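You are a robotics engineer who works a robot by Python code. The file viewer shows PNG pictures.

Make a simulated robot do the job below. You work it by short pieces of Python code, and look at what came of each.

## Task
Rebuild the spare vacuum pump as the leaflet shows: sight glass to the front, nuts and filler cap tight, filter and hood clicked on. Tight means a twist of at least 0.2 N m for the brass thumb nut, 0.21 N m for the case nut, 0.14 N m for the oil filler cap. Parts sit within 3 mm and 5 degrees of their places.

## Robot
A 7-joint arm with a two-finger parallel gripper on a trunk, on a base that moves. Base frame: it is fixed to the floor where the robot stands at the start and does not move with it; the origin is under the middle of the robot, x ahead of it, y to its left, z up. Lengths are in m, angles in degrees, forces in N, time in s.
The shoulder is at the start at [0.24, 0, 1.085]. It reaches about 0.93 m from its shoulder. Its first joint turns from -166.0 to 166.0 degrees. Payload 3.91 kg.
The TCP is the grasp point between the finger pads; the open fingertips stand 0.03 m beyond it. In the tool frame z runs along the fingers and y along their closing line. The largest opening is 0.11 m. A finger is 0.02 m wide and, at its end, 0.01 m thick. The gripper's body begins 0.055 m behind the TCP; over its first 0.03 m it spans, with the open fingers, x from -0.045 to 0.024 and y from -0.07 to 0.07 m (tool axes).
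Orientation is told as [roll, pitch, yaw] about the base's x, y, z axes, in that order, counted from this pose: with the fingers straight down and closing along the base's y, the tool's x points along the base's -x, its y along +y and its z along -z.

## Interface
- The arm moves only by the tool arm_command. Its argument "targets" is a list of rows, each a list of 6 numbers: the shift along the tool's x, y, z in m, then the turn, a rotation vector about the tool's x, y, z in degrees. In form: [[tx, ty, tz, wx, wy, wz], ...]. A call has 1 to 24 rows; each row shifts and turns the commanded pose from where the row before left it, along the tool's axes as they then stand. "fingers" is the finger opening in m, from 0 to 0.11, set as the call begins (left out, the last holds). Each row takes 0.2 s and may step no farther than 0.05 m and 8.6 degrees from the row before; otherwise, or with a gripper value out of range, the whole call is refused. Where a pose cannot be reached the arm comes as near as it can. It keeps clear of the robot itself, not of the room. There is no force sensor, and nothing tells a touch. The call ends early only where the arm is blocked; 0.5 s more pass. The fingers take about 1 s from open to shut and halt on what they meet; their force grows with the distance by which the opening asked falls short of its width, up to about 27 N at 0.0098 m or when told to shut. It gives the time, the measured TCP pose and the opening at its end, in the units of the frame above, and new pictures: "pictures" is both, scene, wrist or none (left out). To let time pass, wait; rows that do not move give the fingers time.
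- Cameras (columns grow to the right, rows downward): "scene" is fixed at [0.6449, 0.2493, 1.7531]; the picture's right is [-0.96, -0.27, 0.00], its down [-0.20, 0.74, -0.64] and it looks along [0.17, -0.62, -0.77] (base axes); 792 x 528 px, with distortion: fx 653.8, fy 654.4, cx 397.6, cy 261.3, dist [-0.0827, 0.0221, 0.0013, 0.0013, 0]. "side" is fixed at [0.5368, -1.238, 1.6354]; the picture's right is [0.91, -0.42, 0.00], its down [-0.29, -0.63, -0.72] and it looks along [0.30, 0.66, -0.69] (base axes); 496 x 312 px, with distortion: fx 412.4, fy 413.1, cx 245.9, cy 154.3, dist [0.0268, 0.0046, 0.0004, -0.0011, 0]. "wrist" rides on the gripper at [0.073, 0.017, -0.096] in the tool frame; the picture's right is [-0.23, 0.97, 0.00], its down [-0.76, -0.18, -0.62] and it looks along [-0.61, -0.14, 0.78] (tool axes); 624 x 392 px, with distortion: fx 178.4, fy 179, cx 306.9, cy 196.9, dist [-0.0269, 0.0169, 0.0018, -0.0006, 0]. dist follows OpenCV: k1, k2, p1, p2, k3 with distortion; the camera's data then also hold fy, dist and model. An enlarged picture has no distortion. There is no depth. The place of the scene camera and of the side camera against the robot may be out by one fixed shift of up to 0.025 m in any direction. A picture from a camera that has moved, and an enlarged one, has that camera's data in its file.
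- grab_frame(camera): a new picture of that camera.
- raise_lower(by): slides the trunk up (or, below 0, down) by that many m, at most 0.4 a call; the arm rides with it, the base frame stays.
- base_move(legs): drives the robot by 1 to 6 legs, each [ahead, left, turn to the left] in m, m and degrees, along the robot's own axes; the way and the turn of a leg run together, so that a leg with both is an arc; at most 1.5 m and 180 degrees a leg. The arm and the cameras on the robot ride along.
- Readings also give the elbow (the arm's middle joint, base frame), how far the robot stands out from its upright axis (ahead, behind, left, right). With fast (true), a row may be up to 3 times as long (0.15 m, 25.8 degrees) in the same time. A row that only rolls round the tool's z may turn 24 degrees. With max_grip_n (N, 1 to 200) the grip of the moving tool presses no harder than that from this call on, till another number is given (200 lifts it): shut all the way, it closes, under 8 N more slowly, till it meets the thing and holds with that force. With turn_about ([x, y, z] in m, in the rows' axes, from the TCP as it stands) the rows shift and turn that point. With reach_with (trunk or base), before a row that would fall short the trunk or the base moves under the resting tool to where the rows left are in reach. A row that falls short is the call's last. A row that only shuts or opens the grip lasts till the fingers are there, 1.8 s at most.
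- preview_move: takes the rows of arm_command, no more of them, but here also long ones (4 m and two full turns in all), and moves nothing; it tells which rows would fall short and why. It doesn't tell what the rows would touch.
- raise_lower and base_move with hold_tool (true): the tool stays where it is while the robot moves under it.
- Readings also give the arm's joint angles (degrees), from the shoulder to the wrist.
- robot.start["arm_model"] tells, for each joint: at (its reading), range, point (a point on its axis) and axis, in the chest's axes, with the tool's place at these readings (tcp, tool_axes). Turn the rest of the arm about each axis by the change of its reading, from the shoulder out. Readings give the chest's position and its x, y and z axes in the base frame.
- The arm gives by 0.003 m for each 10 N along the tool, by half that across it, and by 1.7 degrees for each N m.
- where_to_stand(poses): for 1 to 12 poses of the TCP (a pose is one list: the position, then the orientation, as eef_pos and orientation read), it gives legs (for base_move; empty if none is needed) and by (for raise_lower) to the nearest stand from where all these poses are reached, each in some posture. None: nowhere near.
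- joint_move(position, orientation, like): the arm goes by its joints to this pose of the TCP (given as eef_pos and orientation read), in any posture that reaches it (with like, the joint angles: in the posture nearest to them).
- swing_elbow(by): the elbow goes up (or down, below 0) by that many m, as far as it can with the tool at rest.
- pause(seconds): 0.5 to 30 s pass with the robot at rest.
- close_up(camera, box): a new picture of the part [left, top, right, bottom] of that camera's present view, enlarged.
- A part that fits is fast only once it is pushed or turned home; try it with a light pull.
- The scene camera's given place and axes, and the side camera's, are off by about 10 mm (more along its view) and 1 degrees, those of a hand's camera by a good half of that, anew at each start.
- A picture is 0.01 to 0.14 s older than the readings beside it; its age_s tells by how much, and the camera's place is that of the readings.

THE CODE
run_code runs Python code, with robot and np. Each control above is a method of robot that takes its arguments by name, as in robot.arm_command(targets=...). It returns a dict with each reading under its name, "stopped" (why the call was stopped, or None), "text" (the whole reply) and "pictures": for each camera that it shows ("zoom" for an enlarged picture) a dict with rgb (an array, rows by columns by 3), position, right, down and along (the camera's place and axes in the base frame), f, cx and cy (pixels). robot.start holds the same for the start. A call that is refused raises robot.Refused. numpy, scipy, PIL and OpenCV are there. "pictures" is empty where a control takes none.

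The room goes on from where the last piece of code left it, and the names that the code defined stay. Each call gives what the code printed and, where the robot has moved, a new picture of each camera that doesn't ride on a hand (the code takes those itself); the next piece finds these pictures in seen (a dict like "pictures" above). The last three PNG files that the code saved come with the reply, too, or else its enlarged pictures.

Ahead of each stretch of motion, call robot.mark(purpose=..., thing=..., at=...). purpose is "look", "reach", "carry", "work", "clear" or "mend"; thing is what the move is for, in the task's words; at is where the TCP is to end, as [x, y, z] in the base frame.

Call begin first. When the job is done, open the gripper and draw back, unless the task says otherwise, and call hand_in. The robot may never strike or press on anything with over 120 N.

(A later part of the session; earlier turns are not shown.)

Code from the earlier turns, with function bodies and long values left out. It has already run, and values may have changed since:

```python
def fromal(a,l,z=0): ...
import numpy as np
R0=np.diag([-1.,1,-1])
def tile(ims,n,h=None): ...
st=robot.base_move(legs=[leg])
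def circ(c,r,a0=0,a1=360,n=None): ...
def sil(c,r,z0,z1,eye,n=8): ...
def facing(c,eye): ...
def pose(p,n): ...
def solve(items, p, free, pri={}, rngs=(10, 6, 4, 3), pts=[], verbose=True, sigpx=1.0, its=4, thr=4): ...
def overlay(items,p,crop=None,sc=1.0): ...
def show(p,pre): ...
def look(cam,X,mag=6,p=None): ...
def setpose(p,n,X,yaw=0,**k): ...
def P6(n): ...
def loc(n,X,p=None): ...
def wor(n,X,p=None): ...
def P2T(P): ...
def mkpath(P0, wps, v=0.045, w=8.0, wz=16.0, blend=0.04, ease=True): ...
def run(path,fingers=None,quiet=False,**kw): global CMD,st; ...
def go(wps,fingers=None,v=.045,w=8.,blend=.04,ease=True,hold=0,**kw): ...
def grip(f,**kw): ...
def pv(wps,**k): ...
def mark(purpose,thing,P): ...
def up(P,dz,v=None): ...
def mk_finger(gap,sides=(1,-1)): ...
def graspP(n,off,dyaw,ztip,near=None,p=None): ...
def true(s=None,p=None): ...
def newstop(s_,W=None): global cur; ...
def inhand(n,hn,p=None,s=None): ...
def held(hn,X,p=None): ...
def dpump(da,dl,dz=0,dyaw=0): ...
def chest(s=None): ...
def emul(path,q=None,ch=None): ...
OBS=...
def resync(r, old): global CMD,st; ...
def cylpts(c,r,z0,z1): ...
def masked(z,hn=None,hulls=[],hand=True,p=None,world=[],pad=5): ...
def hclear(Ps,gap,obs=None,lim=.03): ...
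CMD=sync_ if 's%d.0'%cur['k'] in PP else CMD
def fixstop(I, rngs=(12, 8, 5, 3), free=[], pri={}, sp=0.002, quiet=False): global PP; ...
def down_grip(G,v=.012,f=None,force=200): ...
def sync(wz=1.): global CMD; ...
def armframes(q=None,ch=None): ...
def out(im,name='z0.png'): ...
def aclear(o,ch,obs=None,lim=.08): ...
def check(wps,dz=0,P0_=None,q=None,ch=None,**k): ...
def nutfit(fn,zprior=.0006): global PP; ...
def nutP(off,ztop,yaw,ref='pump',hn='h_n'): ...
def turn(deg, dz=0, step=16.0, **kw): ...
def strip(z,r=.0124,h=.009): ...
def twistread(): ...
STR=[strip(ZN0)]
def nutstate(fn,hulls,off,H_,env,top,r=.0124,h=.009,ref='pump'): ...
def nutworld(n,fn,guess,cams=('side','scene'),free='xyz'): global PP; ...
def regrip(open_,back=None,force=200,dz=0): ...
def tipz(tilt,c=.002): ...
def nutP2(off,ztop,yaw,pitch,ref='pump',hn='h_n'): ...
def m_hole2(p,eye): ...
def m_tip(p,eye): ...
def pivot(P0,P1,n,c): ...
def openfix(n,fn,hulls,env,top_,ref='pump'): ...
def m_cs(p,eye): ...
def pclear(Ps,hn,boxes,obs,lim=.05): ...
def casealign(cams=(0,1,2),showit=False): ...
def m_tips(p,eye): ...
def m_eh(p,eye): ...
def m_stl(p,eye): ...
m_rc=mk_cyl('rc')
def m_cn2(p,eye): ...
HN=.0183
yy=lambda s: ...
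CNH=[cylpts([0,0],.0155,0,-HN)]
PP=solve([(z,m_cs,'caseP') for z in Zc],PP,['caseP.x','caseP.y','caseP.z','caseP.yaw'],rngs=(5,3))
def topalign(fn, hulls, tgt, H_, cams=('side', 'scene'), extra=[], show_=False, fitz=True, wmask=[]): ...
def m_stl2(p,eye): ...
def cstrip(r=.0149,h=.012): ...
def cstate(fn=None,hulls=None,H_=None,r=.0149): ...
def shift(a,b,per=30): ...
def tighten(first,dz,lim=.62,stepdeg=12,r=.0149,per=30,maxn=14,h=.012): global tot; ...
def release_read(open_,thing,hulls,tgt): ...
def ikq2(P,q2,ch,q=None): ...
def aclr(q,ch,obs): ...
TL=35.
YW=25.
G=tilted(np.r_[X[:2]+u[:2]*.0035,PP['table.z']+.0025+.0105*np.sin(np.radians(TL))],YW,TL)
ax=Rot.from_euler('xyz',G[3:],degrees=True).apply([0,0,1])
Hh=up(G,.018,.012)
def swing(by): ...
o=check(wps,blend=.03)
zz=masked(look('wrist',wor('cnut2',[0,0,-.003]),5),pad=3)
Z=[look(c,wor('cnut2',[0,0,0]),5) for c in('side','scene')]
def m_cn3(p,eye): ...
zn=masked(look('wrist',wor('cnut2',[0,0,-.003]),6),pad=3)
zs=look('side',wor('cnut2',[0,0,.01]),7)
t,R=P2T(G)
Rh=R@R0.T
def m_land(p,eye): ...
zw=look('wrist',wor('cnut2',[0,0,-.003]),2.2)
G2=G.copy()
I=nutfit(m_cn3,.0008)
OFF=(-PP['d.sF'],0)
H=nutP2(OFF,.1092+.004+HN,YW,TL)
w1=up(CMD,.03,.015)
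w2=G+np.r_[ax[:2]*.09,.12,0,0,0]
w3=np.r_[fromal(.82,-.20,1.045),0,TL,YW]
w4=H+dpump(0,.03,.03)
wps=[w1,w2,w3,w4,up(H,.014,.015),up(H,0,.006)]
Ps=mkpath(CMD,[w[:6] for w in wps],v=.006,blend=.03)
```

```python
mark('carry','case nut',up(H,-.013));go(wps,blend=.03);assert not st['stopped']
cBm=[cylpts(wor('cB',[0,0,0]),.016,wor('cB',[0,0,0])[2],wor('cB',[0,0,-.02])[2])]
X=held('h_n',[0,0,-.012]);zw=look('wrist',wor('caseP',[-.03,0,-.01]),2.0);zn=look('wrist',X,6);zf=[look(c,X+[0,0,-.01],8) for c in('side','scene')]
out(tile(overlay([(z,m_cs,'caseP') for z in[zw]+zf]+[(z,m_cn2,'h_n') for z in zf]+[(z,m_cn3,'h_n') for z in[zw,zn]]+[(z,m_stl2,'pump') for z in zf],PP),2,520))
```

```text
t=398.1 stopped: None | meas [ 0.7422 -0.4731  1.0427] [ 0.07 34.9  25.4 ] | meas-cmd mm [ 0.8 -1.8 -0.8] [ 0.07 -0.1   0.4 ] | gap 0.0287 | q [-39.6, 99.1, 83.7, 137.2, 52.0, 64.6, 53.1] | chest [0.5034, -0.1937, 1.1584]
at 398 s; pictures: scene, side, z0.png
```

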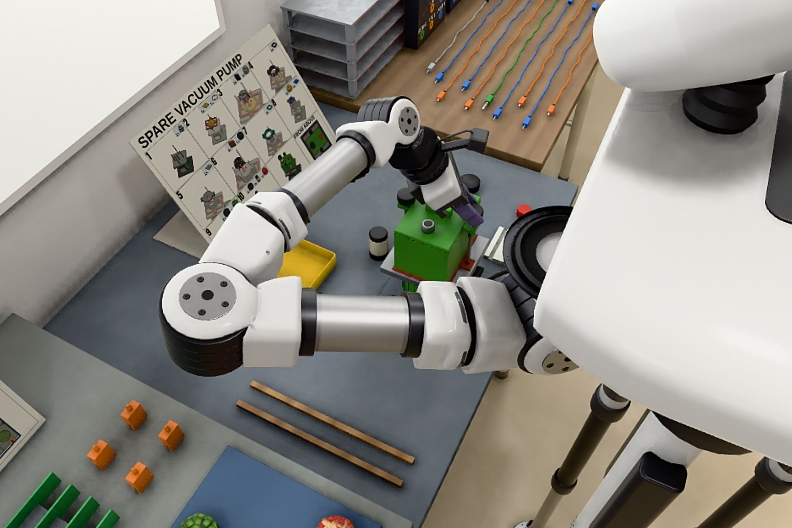

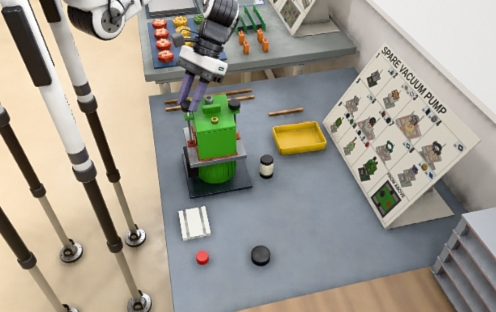

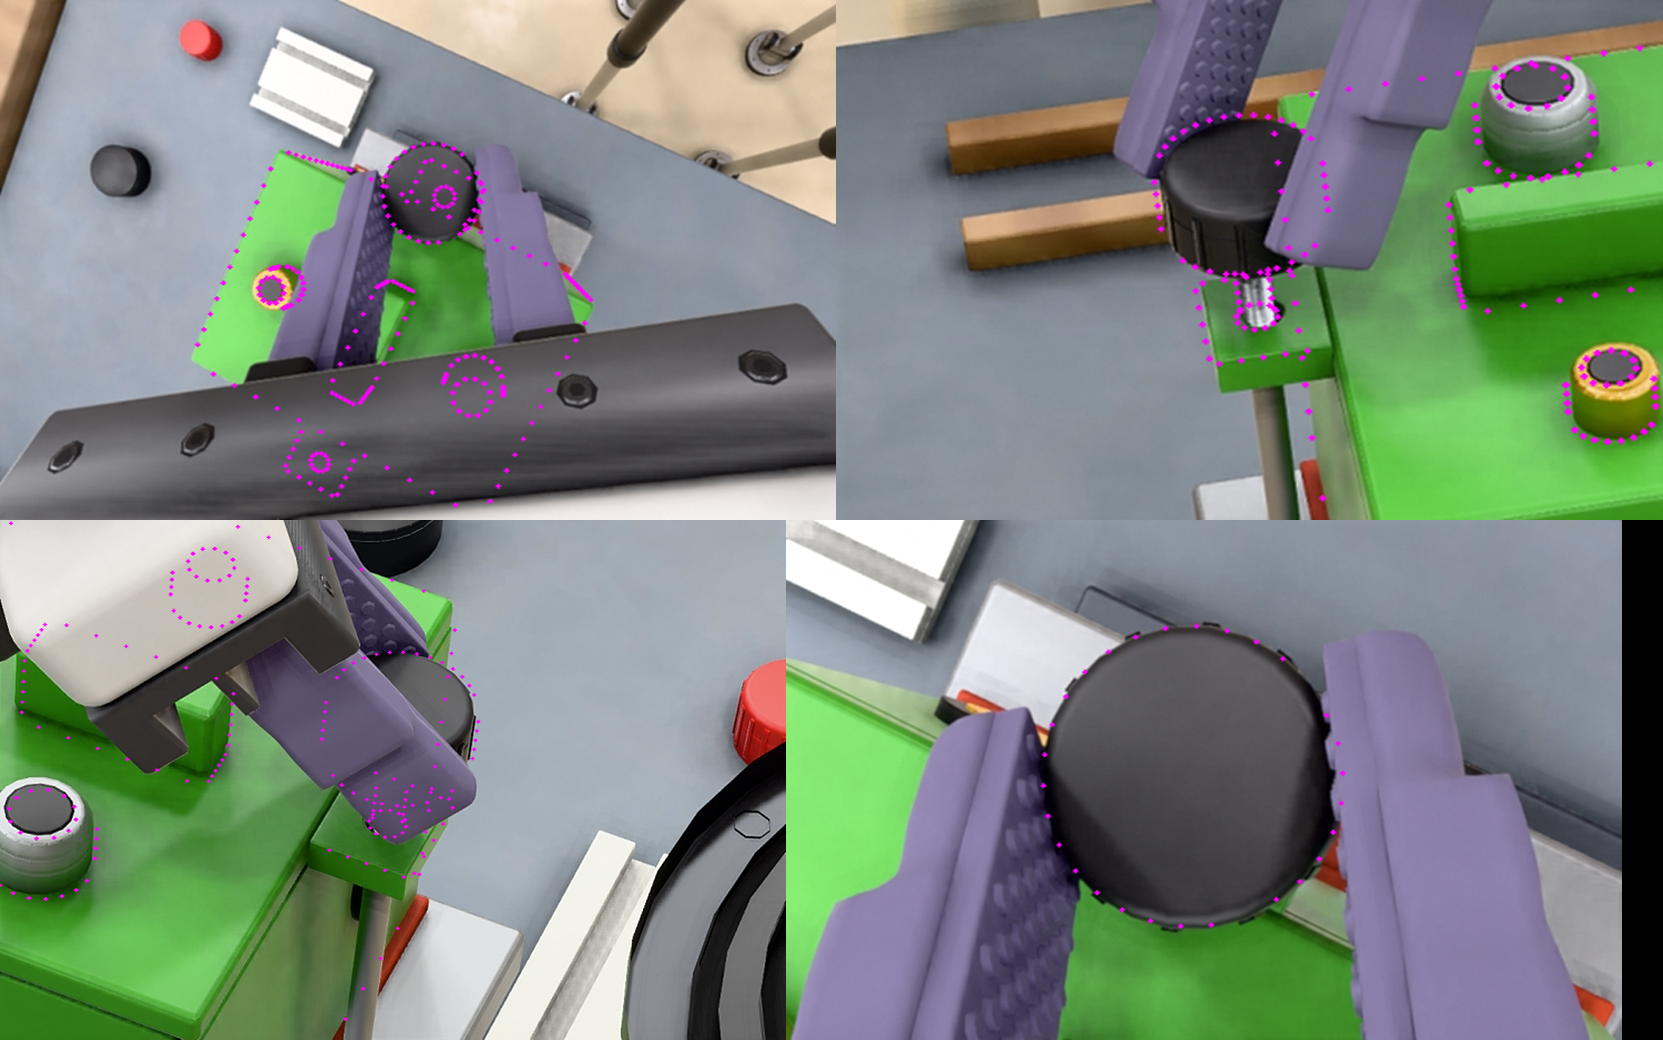

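```python
def refitcase(hulls=CNH,extra=[]):
    global PP
    Zc=[masked(look(c,wor('caseP',[0,0,-.03]),m),'h_n' if hulls else None,hulls,world=cBm+extra) for c,m in(('side',4),('scene',4.6))]
    for k in('rx','ry'): PP.setdefault('caseP.'+k,0.)
    PP=solve([(z,m_cs,'caseP') for z in Zc],PP,P6('caseP'),rngs=(6,4,3));print('case in pump frame',np.round(1e3*loc('pump',wor('caseP',[0,0,0])),2),'yaw %.2f'%(PP['caseP.yaw']-PP['pump.yaw']),'rx,ry %.2f %.2f'%(PP['caseP.rx'],PP['caseP.ry']));return Zc
Zc=refitcase()
def m_cn4(p,eye):
    # from above or from the side
    return m_cn3(p,eye) if np.hypot(eye[0],eye[1])<.35*abs(eye[2]) else m_cn2(p,eye)
b=topalign(m_cn4,CNH,OFF,HN,extra=[],wmask=cBm)
Z=[look(c,held('h_n',[0,0,-.018]),14) for c in('side','scene')]
out(tile(overlay([(z,m_cn2,'h_n') for z in Z]+[(z,m_stl2,'pump') for z in Z]+[(z,m_cs,'caseP') for z in Zc],PP),2,480))
```

```text
fit 197:0.32 109:0.30 | pts 
case in pump frame [ 0.66 -0.4  96.97] yaw -0.17 rx,ry 0.38 0.36
fit 36:0.16 17:0.70 12:0.28 8:1.07 41:0.41 38:0.41 | pts 
h_n x=-0.0035 y=-0.0001 z=-0.0202 yaw=0.00 rx=0.00 ry=-35.00
bottom vs target mm [  1.09  -0.37 112.58] true-cmd [ 0.87 -0.5  -0.52  0.08 -0.12  0.42]
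at 398 s; pictures: z0.png
```

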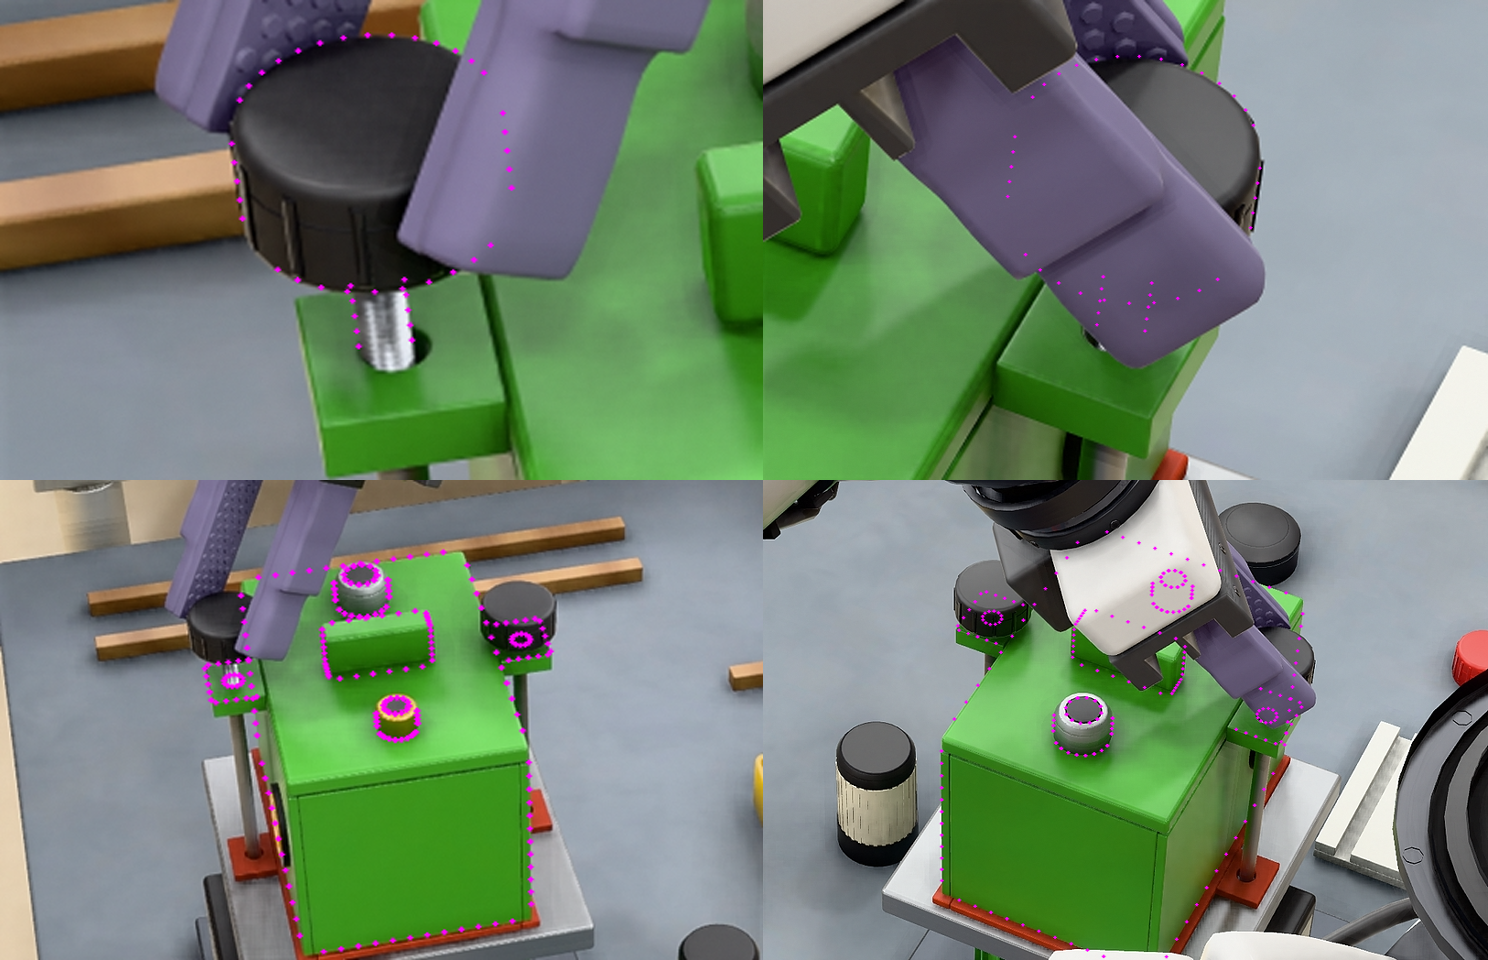

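```python
sync();H=CMD+dpump(-b[0]*.85,-b[1]*.85,0)
go([up(H,-.0015,.0015),up(H,-(b[2]-.1055),.003)],blend=0,ease=False,quiet=True)
b=topalign(m_cn4,CNH,OFF,HN,wmask=cBm)
assert b[2]<.1068
sync();H=CMD+dpump(-b[0]*.5,-b[1]*.5,0)
go([up(H,-(b[2]-.1003),.003)],blend=0,ease=False,quiet=True)
b=topalign(m_cn4,CNH,OFF,HN,wmask=cBm)
Z=[look(c,held('h_n',[0,0,-.018]),12) for c in('side','scene')]
out(tile(overlay([(z,m_cn2,'h_n') for z in Z],PP),2,480))
```

```text
sync mm [ 0.9 -0.5 -0.5]
fit 43:0.27 16:0.54 12:0.68 7:0.65 41:0.24 39:0.37 | pts 
h_n x=-0.0035 y=-0.0002 z=-0.0203 yaw=0.00 rx=0.00 ry=-35.00
bottom vs target mm [  0.53   0.34 105.11] true-cmd [ 0.42  0.39 -0.28  0.04 -0.15  0.39]
sync mm [ 0.4  0.4 -0.3]
fit 50:0.16 16:0.51 13:0.30 8:0.88 40:0.65 39:0.51 | pts 
h_n x=-0.0034 y=-0.0001 z=-0.0203 yaw=0.00 rx=0.00 ry=-35.00
bottom vs target mm [  0.08  -0.12 101.14] true-cmd [-0.23 -0.28  0.9   0.07 -0.15  0.42]
at 400 s; pictures: scene, side, z0.png
```

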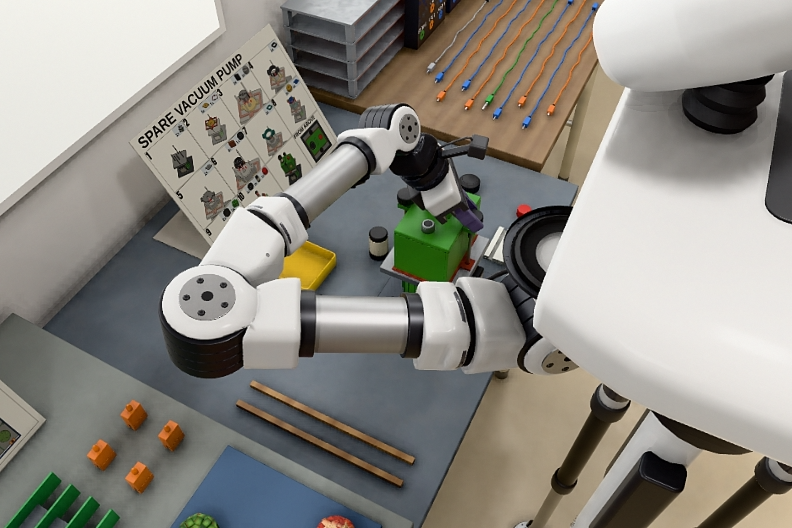

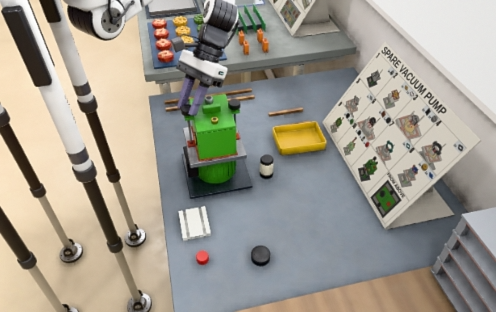

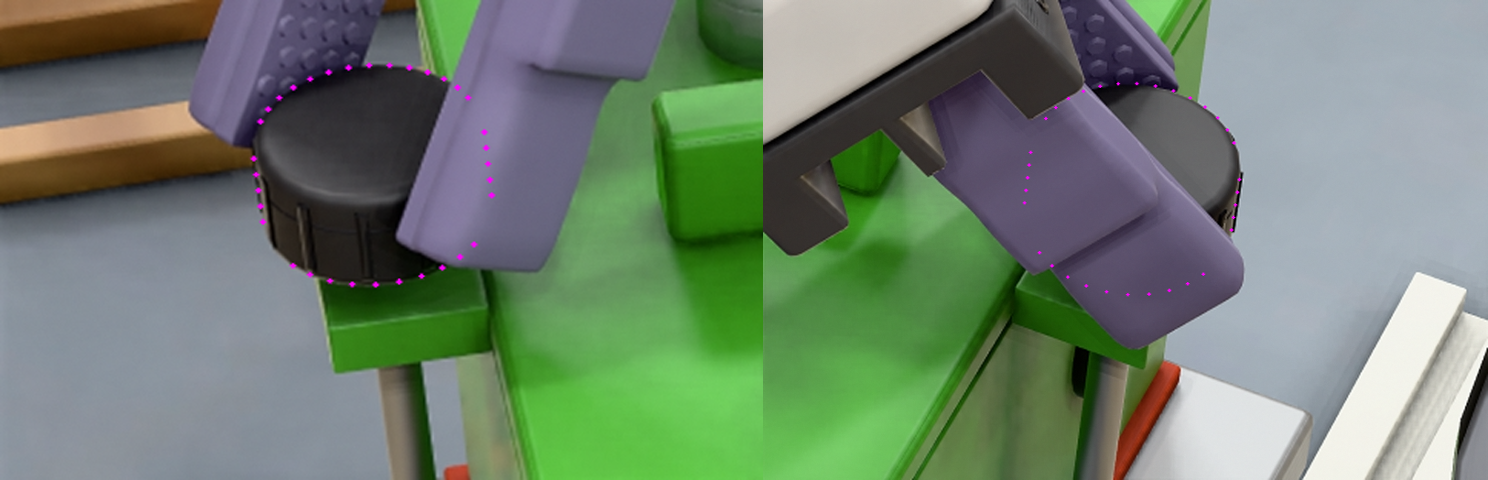

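```python
top=wor('pump',[OFF[0],0,.1011+HN]);bias=(true()-CMD)[:3];bias[2]=0
V=np.r_[top+[0,0,.0166]-bias,0,0,CMD[5]+30]
path=pivot(CMD,V,7,top);P=V.copy();n=7
for i in range(n): P[5]+=150/n;path.append(P.copy())
o=emul(path);print(np.round(o[6][0],1),np.round(o[-1][0],1));aclear(o,chest());hclear(path,.039,lim=.03)
assert max(x[0][3] for x in o)<145 and o[-1][0][6]>-168
mark('reach','case nut',V);grip(.039,quiet=True);run(path);assert not st['stopped']
setpose(PP,'cF',top,0)
def openfix2(n,fn,hulls,tgt):
    X=wor(n,[0,0,-.007]);zw=look('wrist',(wor('caseP',[0,0,-.01])*.4+wor('pump',[tgt[0],tgt[1],.086])*.6),2.0);zn=look('wrist',X,5);zs=look('side',X,6)
    t,R=pose(PP,n);W=[P@R.T+t for P in hulls]
    I=[(masked(zw,world=W+cBm),m_cs,'caseP'),(masked(zn,pad=3),fn,n),(masked(zs,pad=2),fn,n),(zs,mk_finger(cur['gap']),'h_f',.5)]
    fixstop(I,free=[n+'.z'],pri={n+'.z':(PP[n+'.z'],.001)},rngs=(10,6,4,3))
    print('top',np.round(1e3*loc('pump',wor(n,[0,0,0])),2),'TCP-top',np.round(1e3*(true()[:3]-wor(n,[0,0,0])),2),'true',np.round(true()[3:],2))
    out(tile(overlay([(zw,m_cs,'caseP'),(zn,fn,n),(zs,fn,n),(zs,mk_finger(cur['gap']),'h_f')],PP),3,400))
openfix2('cF',m_cn2,CNH,OFF)
```

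```text
[-23.5 131.8  86.5 141.4  58.8  60.5   3.7] [ -16.3  166.8  105.8  141.4   21.5   36.9 -110.5]
arm {}
hand clearance {'studs': (0.0161, 'tip+1'), 'case': (0.0057, 'tip-1')}
t=404.1 stopped: None | meas [ 0.7277 -0.478   1.0345] [  0.03   0.12 205.25] | meas-cmd mm [-0.7 -0.8  0.9] [0.03 0.12 0.25] | gap 0.0389 | q [-20.6, 111.5, 80.7, 141.3, 69.4, 79.0, -156.2] | chest [0.505, -0.1938, 1.1579]
fit 153:0.27 34:0.30 11:0.44 43:0.37 | pts 
top [-57.83   0.   119.61] TCP-top [-0.66  0.14 16.94] true [  0.04   0.14 205.24]
at 404 s; pictures: scene, side, z0.png
```

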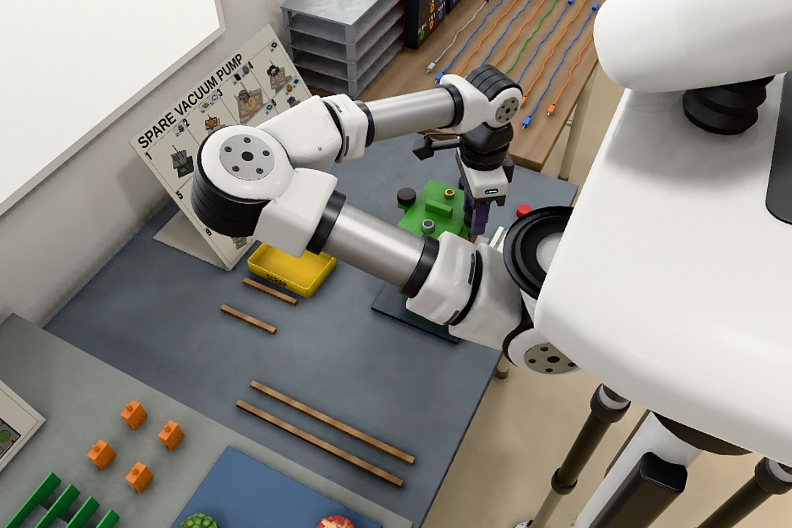

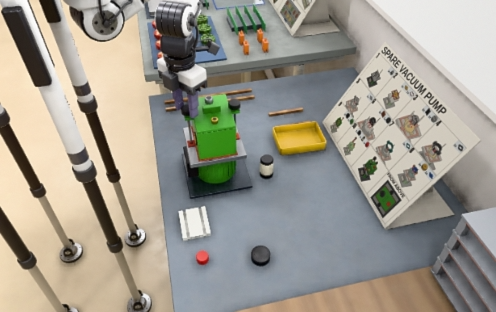

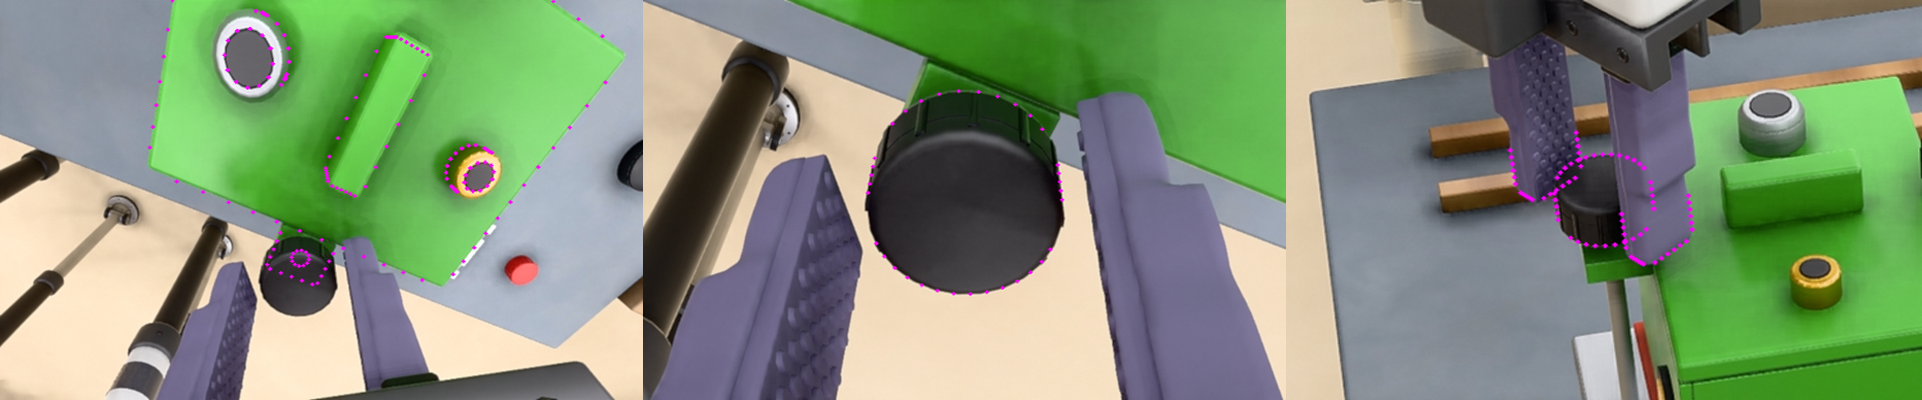

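```python
d=true()[:3]-wor('cF',[0,0,0]);P=CMD.copy();P[:2]-=d[:2]*.8;P[5]+=7
mark('work','case nut',P)
run([P],quiet=True);grip(0,max_grip_n=200,quiet=True)
setpose(PP,'h_n',[0,0,-.0169],0,rx=0,ry=0);STR.clear();tot=0
def cstate(fn=None,hulls=None,H_=None,r=.0149,h=.012):
    b=topalign(fn or m_cn2,hulls or CNH,OFF,H_ or HN,cams=(),wmask=cBm);cstrip(r,h);print('  tot',tot,'twist',np.round(twistread(),2),'q7',st['joint angles'][6],'gap',st['finger_gap'],st['stopped']);return b
for i in range(3):
    if i: regrip(.039,back=328);assert not st['stopped']
    cstrip()
    turn(328,dz=-.0011 if i==0 else -.0009,step=22,quiet=True);tot+=328
    b=cstate();s=shift(STR[-2],STR[-1]);print('  slip',s)
    if st['stopped'] or abs(s)>1.5 or np.mean(twistread())>.5 or b[2]>.1011-.0009*(i+1)+.0007: break
out(np.vstack(STR))
```

```text
fit 169:0.32 21:0.26 | pts 
h_n x=0.0004 y=-0.0000 z=-0.0167 yaw=0.00 rx=0.00 ry=0.00
bottom vs target mm [  0.12   0.33 100.82] true-cmd [-0.43  0.4   0.97  0.02  0.13  0.01]
  tot 328 twist [-0.02  0.  ] q7 158.9 gap 0.0289 None
  slip 1.875
at 409 s; pictures: scene, side, z0.png
```

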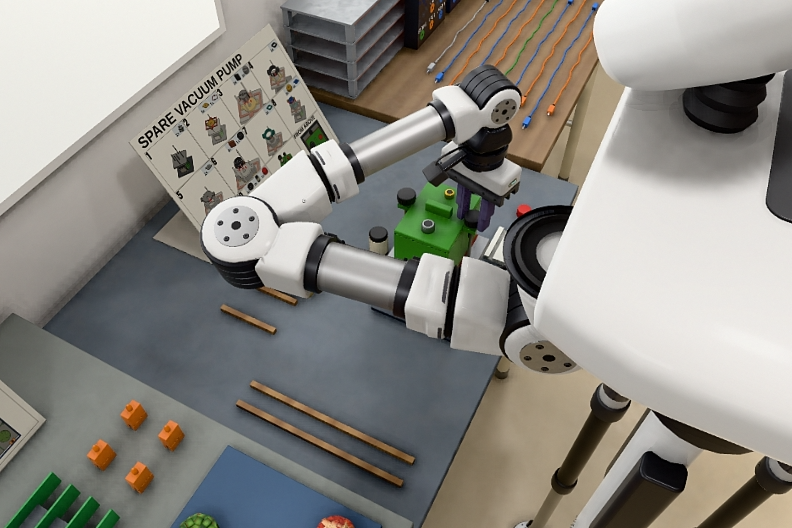

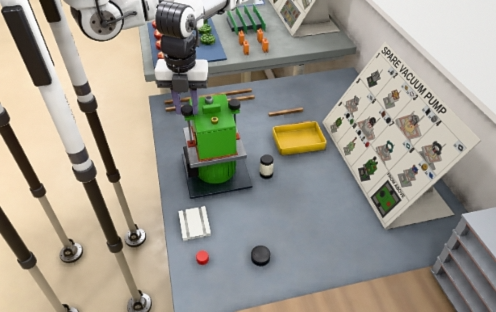

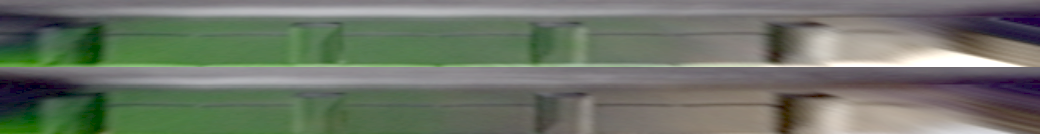

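```python
b=topalign(m_cn2,CNH,OFF,HN,wmask=cBm)
regrip(.039,back=328);assert not st['stopped'];cstrip()
turn(328,dz=-.0007,step=22,quiet=True);tot+=328
b=cstate();print('  slip',shift(STR[-2],STR[-1]));b=topalign(m_cn2,CNH,OFF,HN,wmask=cBm)
out(np.vstack(STR[-2:]))
```

```text
fit 171:0.40 20:0.28 18:0.38 12:0.58 45:0.94 44:0.48 | pts 
h_n x=0.0006 y=-0.0001 z=-0.0170 yaw=0.00 rx=0.00 ry=0.00
bottom vs target mm [ -0.03   0.01 100.3 ] true-cmd [-0.48  0.33  0.71  0.05  0.13  0.02]
fit 169:0.36 20:0.21 | pts 
h_n x=0.0007 y=-0.0001 z=-0.0170 yaw=0.00 rx=0.00 ry=0.00
bottom vs target mm [-0.12 -0.07 99.34] true-cmd [-0.45  0.35  0.4  -0.01  0.09  0.23]
  tot 656 twist [0.17 0.3 ] q7 159.2 gap 0.0289 None
  slip 0.25
fit 170:0.38 21:0.22 18:0.28 12:0.52 45:1.04 44:0.44 | pts 
h_n x=0.0008 y=-0.0001 z=-0.0170 yaw=0.00 rx=0.00 ry=0.00
bottom vs target mm [-0.15 -0.12 99.24] true-cmd [-0.5   0.32  0.32  0.01  0.1   0.24]
at 418 s; pictures: scene, side, z0.png
```

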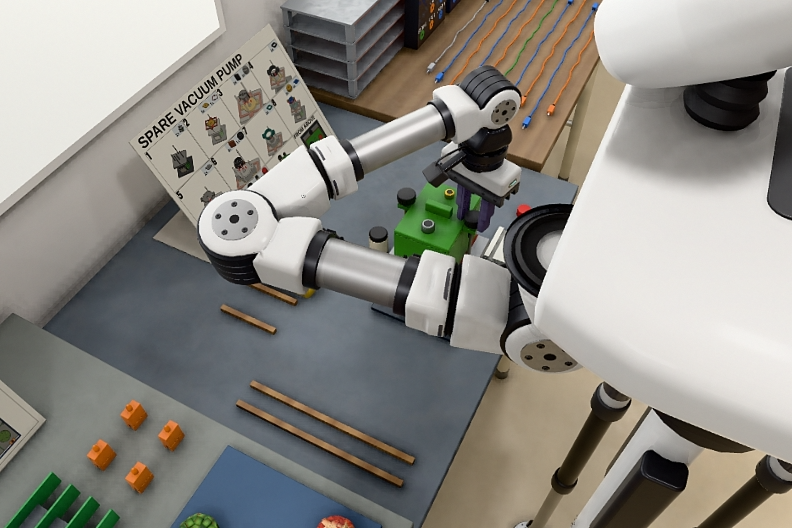

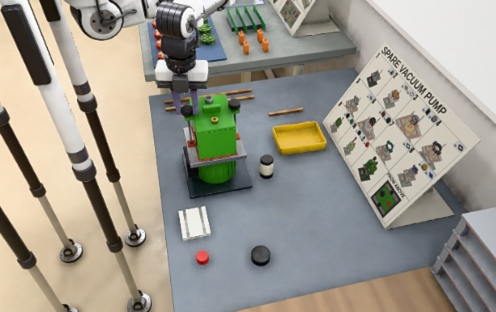

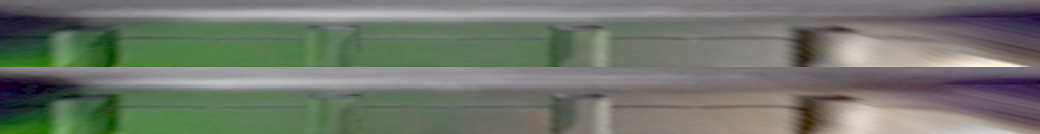

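```python
n0=len(STR)
for i in range(2):
    regrip(.039,back=328);assert not st['stopped'];cstrip()
    turn(328,dz=-.0009,step=22,quiet=True);tot+=328
    b=cstate();s=shift(STR[-2],STR[-1]);print('  slip',s)
    if st['stopped'] or abs(s)>2.5 or np.mean(twistread())>.5: break
Zc=refitcase();b=topalign(m_cn2,CNH,OFF,HN,wmask=cBm)
out(np.vstack(STR[n0:]))
```

```text
fit 172:0.32 21:0.26 | pts 
h_n x=0.0007 y=-0.0001 z=-0.0171 yaw=0.00 rx=0.00 ry=0.00
bottom vs target mm [-0.18 -0.04 98.51] true-cmd [-0.52  0.39  0.56  0.01  0.05  0.22]
  tot 984 twist [0.21 0.2 ] q7 158.9 gap 0.029 None
  slip 0.625
fit 167:0.33 20:0.21 | pts 
h_n x=0.0007 y=-0.0001 z=-0.0171 yaw=0.00 rx=0.00 ry=0.00
bottom vs target mm [ 0.37 -0.01 97.79] true-cmd [ 0.02  0.2   0.78 -0.07  0.27  0.3 ]
  tot 1312 twist [0.25 0.3 ] q7 158.6 gap 0.0286 None
  slip 0.875
fit 197:0.25 144:0.44 | pts 
case in pump frame [ 0.21 -0.48 96.82] yaw -0.20 rx,ry 0.26 0.10
fit 170:0.39 19:0.18 18:0.26 13:0.35 45:1.31 44:0.71 | pts 
h_n x=0.0008 y=-0.0002 z=-0.0172 yaw=0.00 rx=0.00 ry=0.00
bottom vs target mm [-0.18 -0.15 97.49] true-cmd [-0.52  0.21  0.57 -0.02  0.26  0.31]
at 434 s; pictures: scene, side, z0.png
```

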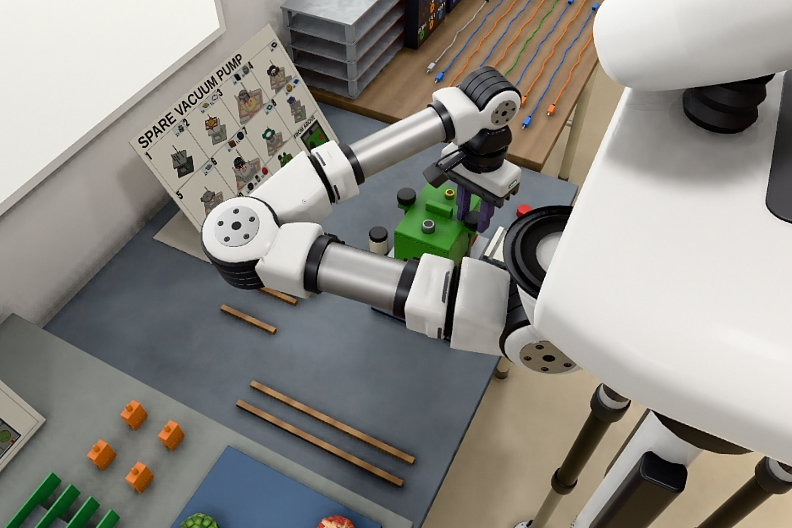

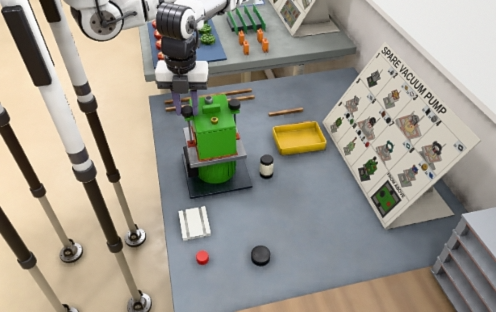

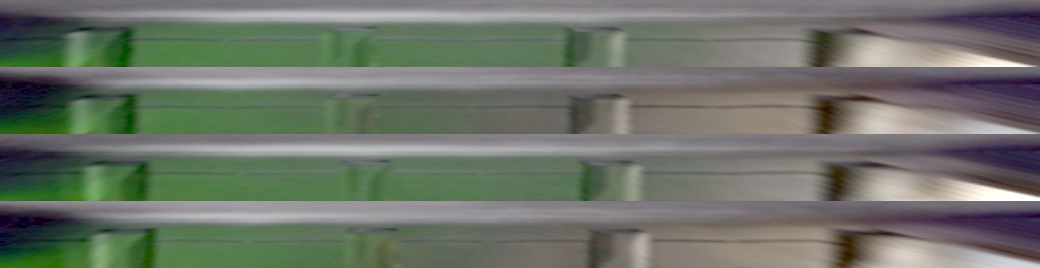

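```python
def tighten(first,dz,need=.55,stepdeg=12,r=.0149,per=30,maxn=14,h=.012):
    global tot
    cstrip(r,h);turn(first,dz=dz,step=20,quiet=True);tot+=first;stuck=0
    for i in range(maxn):
        tw=twistread();cstrip(r,h);s=shift(STR[-2],STR[-1],per);print(tot,'twist',np.round(tw,2),'slip',s,'q7',st['joint angles'][6],'gap',st['finger_gap'],st['stopped'])
        stuck=stuck+1 if (i and s>stepdeg*.6) else 0
        if (stuck and np.mean(tw)>need) or stuck>=3 or st['stopped'] or st['joint angles'][6]+stepdeg>166: break
        turn(stepdeg,step=12,quiet=True);tot+=stepdeg
regrip(.039,back=290);assert not st['stopped'];n0=len(STR)
tighten(168,-.0003)
out(np.vstack(STR[n0:]))
```

```text
1480 twist [0.53 0.6 ] slip 10.125 q7 36.9 gap 0.0293 None
1492 twist [0.36 0.5 ] slip 13.375 q7 49.1 gap 0.029 None
1504 twist [0.83 0.8 ] slip 13.125 q7 60.6 gap 0.0289 None
at 443 s; pictures: scene, side, z0.png
```

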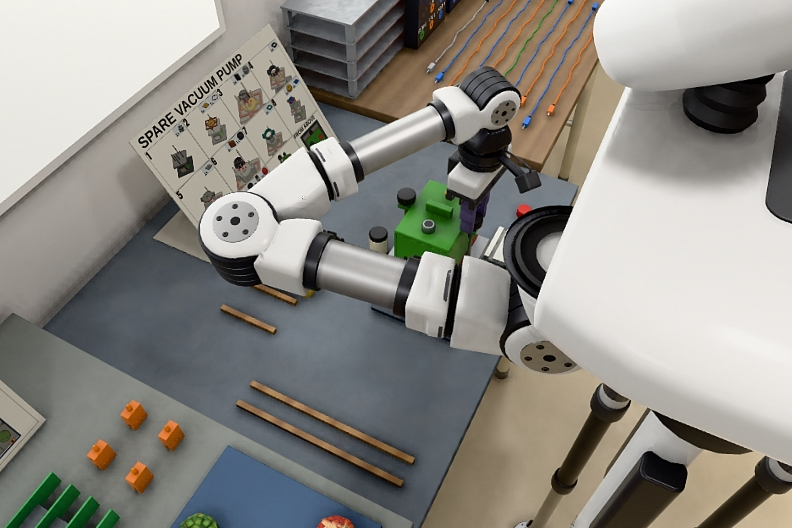

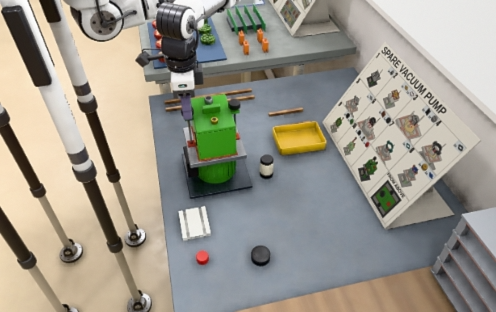

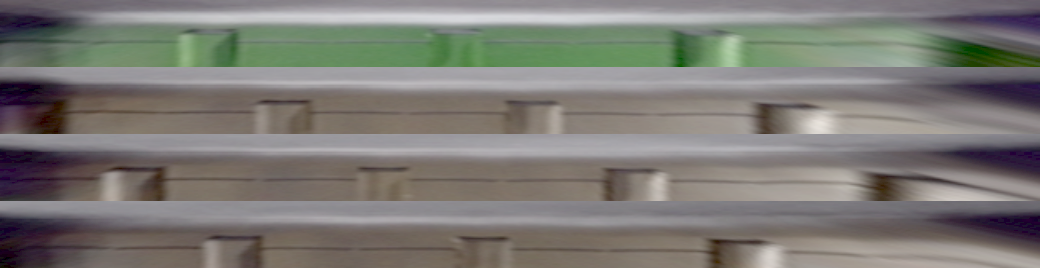

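```python
b=cstate();release_read(.040,'case nut',CNH,OFF)
setpose(PP,'cF',wor('pump',[OFF[0],0,.097+HN]),0)
cFm=[cylpts(wor('cF',[0,0,0]),.016,wor('cF',[0,0,0])[2],wor('cF',[0,0,-.02])[2])];cBm=cBm+cFm
OBS['cnutF']=np.vstack([circ(wor('cF',[0,0,z]),.015,n=16)[0] for z in(0,-.007,-.014)])
Zc=refitcase([])
G=graspP('red',(0,0),0,PP['table.z']+.004);G[5]=110;print(CMD[5])
a=up(CMD,.04,.025);m_=np.r_[fromal(.785,-.46,1.04),0,0,CMD[5]+(G[5]-CMD[5])*.5];b_=G.copy();b_[2]=G[2]+.09
wps=[a,m_,b_,up(G,.04),up(G,.02,.02)]
for q2 in(None,105):
    q=None if q2 is None else ikq2(CMD,q2,chest())[0];check(wps+[G],q=q,blend=.03)
hclear(mkpath(CMD,[w[:6] for w in wps],v=.008,blend=.03),.044);print(st['joint angles'])
Z=[look(c,wor('red',[0,0,-.009]),m) for c,m in(('side',9),('scene',9))]
out(tile(overlay([(z,m_rc,'red') for z in Z],PP),2,450),'z0.png')
```

```text
fit 81:0.16 21:0.56 | pts 
h_n x=0.0001 y=-0.0001 z=-0.0176 yaw=0.00 rx=0.00 ry=0.00
bottom vs target mm [ 0.78  0.1  96.87] true-cmd [-0.04 -0.22  0.68  0.16  0.02  0.82]
  tot 1504 twist [0.83 0.8 ] q7 60.6 gap 0.0289 None
fit 71:0.16 | pts 
spring-back deg: pictures 0.58 readings [0.59 0.6 ] q7 0.5 -> N m 0.34
fit 199:0.30 104:0.31 | pts 
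case in pump frame [-0.09 -0.57 96.68] yaw -0.30 rx,ry 0.14 -0.10
-18.00000000000003
arm {'case': (0.035, 'fore2'), 'cnutB': (0.046, 'fore2'), 'studs': (0.057, 'fore2')}
  err 0.0000 qmin [-17.  88.  70.  94.  72.  71. -63.] qmax [ 28. 103. 109. 141.  93. 100.  61.] end [ 28.  88. 109.  94.  93.  71. -63.]
arm {}
  err 0.0000 qmin [-20. 101.  74.  94.  67.  57. -62.] qmax [ 34. 118. 123. 141.  79.  87.  66.] end [ 34. 101. 123.  94.  79.  57. -62.]
hand clearance {'studs': (0.0186, 'tip-1'), 'case': (0.0095, 'tip+1'), 'cnutF': (0.0067, 'tip-1')}
[-16.3, 91.4, 75.3, 141.4, 77.6, 98.1, 61.1]
at 444 s; pictures: scene, side, z0.png
```

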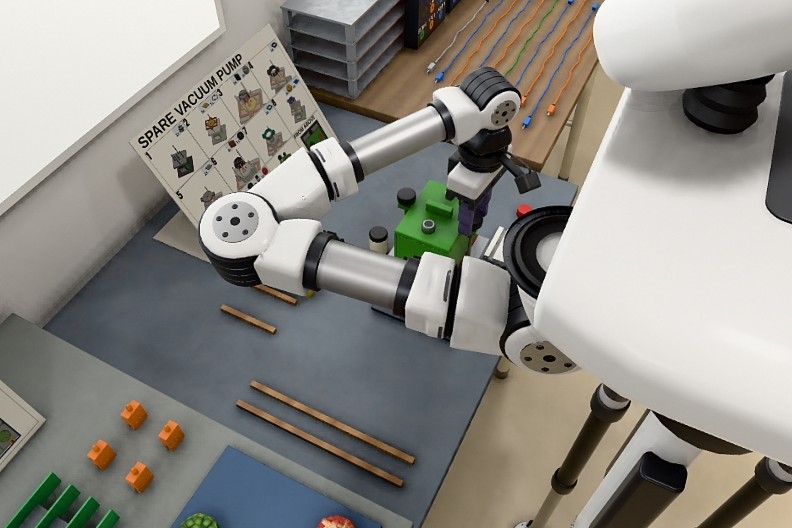

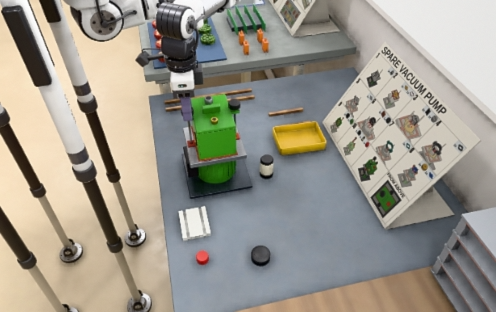

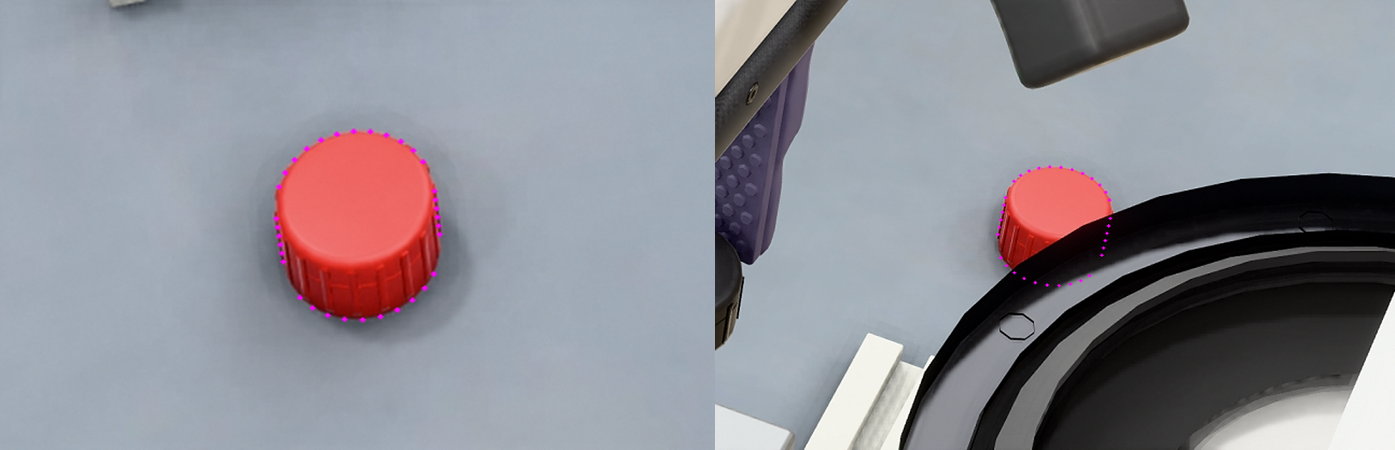

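```python
mark('clear','case nut',a[:6]);go([up(CMD,.04,.025)],quiet=True)
mark('reach','oil filler cap',G);swing(.09)
wps=[m_,b_,up(G,.04),up(G,.02,.02)];check(wps+[G],blend=.03)
go(wps,fingers=.044,blend=.03);assert not st['stopped'];aclear([(np.array(st['joint angles']),0,0)],chest(),lim=.12)
def m_rc2(p,eye):
    r=p['rc.r'];fa=facing((0,0),eye)
    return [circ([0,0,-.0004],r-p['rc.bv'],fa+105,fa+255,14),circ([0,0,-p['rc.h']+.0003],r-.0006,fa-60,fa+60,10)]+sil((0,0),r,-p['rc.h']+.001,-.002,eye,5)
zn=masked(look('wrist',wor('red',[0,0,-.007]),6),pad=3);zs=look('side',wor('red',[0,0,.005]),7)
I=[(zn,m_rc2,'red'),(zs,mk_finger(cur['gap']),'h_f',.7),(masked(zs,pad=2),m_rc2,'red')]
fixstop(I,free=['rc.r','rc.bv'],pri={'rc.r':(.014,.0003),'rc.bv':(.001,.0004)});print(PP['rc.r'],PP['rc.bv'],np.round((true()-CMD)*[1e3,1e3,1e3,1,1,1],2))
out(tile(overlay(I,PP),2,480))
```

```text
t=445.5 stopped: None | meas [ 0.7286 -0.4791  1.0693] [  0.1   -0.07 -17.8 ] | meas-cmd mm [-0.6 -2.3 -2.1] [ 0.11 -0.09  0.2 ] | gap 0.0401 | q [-21.3, 111.0, 74.2, 139.4, 64.7, 84.0, 67.6] | chest [0.5037, -0.1937, 1.1603]
None elbow [0.9351, -0.1841, 1.2978]
arm {}
  err 0.0000 qmin [-20. 104.  75.  93.  64.  53. -61.] qmax [ 37. 122. 127. 139.  75.  83.  64.] end [ 37. 104. 127.  93.  75.  53. -61.]
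t=449.6 stopped: None | meas [ 0.6564 -0.7381  0.8341] [ -0.2    0.07 110.38] | meas-cmd mm [ 2.  -1.6 -0.9] [-0.2   0.07  0.38] | gap 0.0441 | q [29.3, 93.5, 111.0, 94.2, 88.0, 69.0, -63.3] | chest [0.5034, -0.1946, 1.1599]
arm {'studs': (0.088, 'fore2'), 'case': (0.063, 'fore2'), 'cnutB': (0.077, 'fore2'), 'cnutF': (0.101, 'fore2')}
fit 34:0.75 32:0.18 28:0.19 | pts 
0.014360535347259173 0.0006092907630813998 [ 1.67  0.3   0.57 -0.2   0.07  0.39]
at 450 s; pictures: scene, side, z0.png
```

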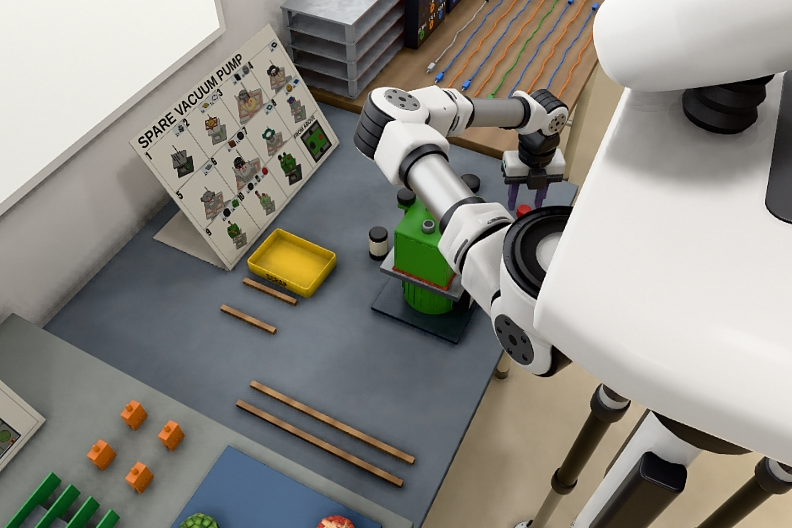

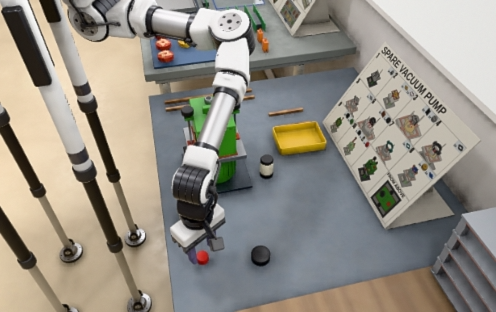

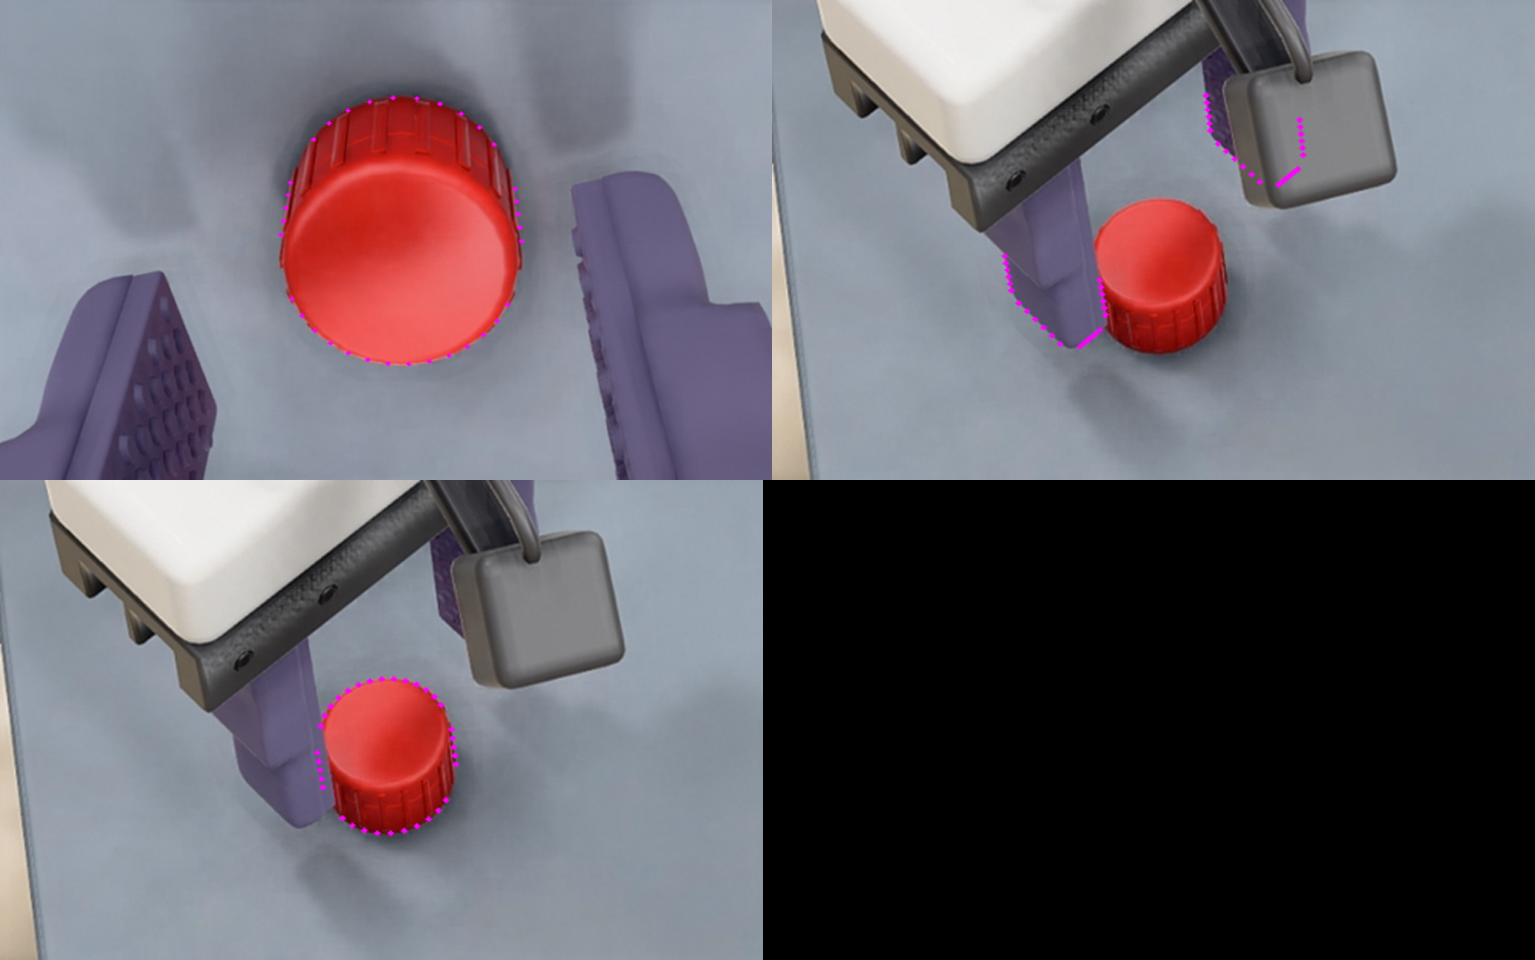

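```python
sync();G=graspP('red',(0,0),0,PP['table.z']+.004);G[5]=CMD[5]
down_grip(G,v=.008)
inhand('red','h_n');[PP.__setitem__('h_n.'+k,0.) for k in('yaw','rx','ry')];show(PP,'h_n')
I=nutfit(m_rc2);out(tile(overlay(I,PP),1,420))
nk=loc('pump',wor('caseP',[PP['c.ox'],PP['c.oy'],0]));print(np.round(nk*1e3,2));OFF=(nk[0],nk[1]);HR=PP['rc.h'];RCH=[cylpts([0,0],.015,0,-HR)]
H=nutP(OFF,nk[2]+PP['c.oh']+.004+HR,213)
yy=lambda s:CMD[5]+(H[5]-CMD[5])*s
wps=[up(CMD,.04,.022),np.r_[fromal(.81,-.56,.97),0,0,yy(.35)],np.r_[fromal(.85,-.46,1.075),0,0,yy(.75)],np.r_[H[:2],H[2]+.03,H[3:]],up(H,.010,.02),up(H,0,.006)]
Ps=mkpath(CMD,[w[:6] for w in wps],v=.005,blend=.035);check(wps,blend=.035);hclear(Ps,.03);pv(wps,blend=.035)
```

```text
sync mm [1.7 0.3 0.6]
t=451.7 stopped: None | meas [ 0.6538 -0.7374  0.8132] [ -0.2    0.16 110.38] | meas-cmd mm [-0.6 -1.  -1.9] [-0.2   0.16  0.38] | gap 0.0265 | q [30.1, 91.7, 112.6, 93.1, 89.7, 67.5, -63.6] | chest [0.5034, -0.1946, 1.1599]
h_n x=0.0000 y=0.0000 z=-0.0168 yaw=0.00 rx=0.00 ry=0.00
fit 20:0.58 | pts 
h_n x=-0.0001 y=-0.0003 z=-0.0165 yaw=0.00 rx=0.00 ry=0.00
[ -0.21 -42.49  96.58]
arm {'case': (0.056, 'fore2'), 'cnutB': (0.07, 'fore2')}
  err 0.0000 qmin [ -18.   93.   86.   94.   60.   68. -150.] qmax [ 29. 124. 112. 129.  89.  77. -63.] end [ -18.  123.   90.  129.   63.   70. -150.]
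hand clearance {'case': (0.0012, 'tip+1'), 'cnutF': (0.0299, 'tip-1')}
18 rows; every row is in reach
at 452 s; pictures: scene, side, z0.png
```

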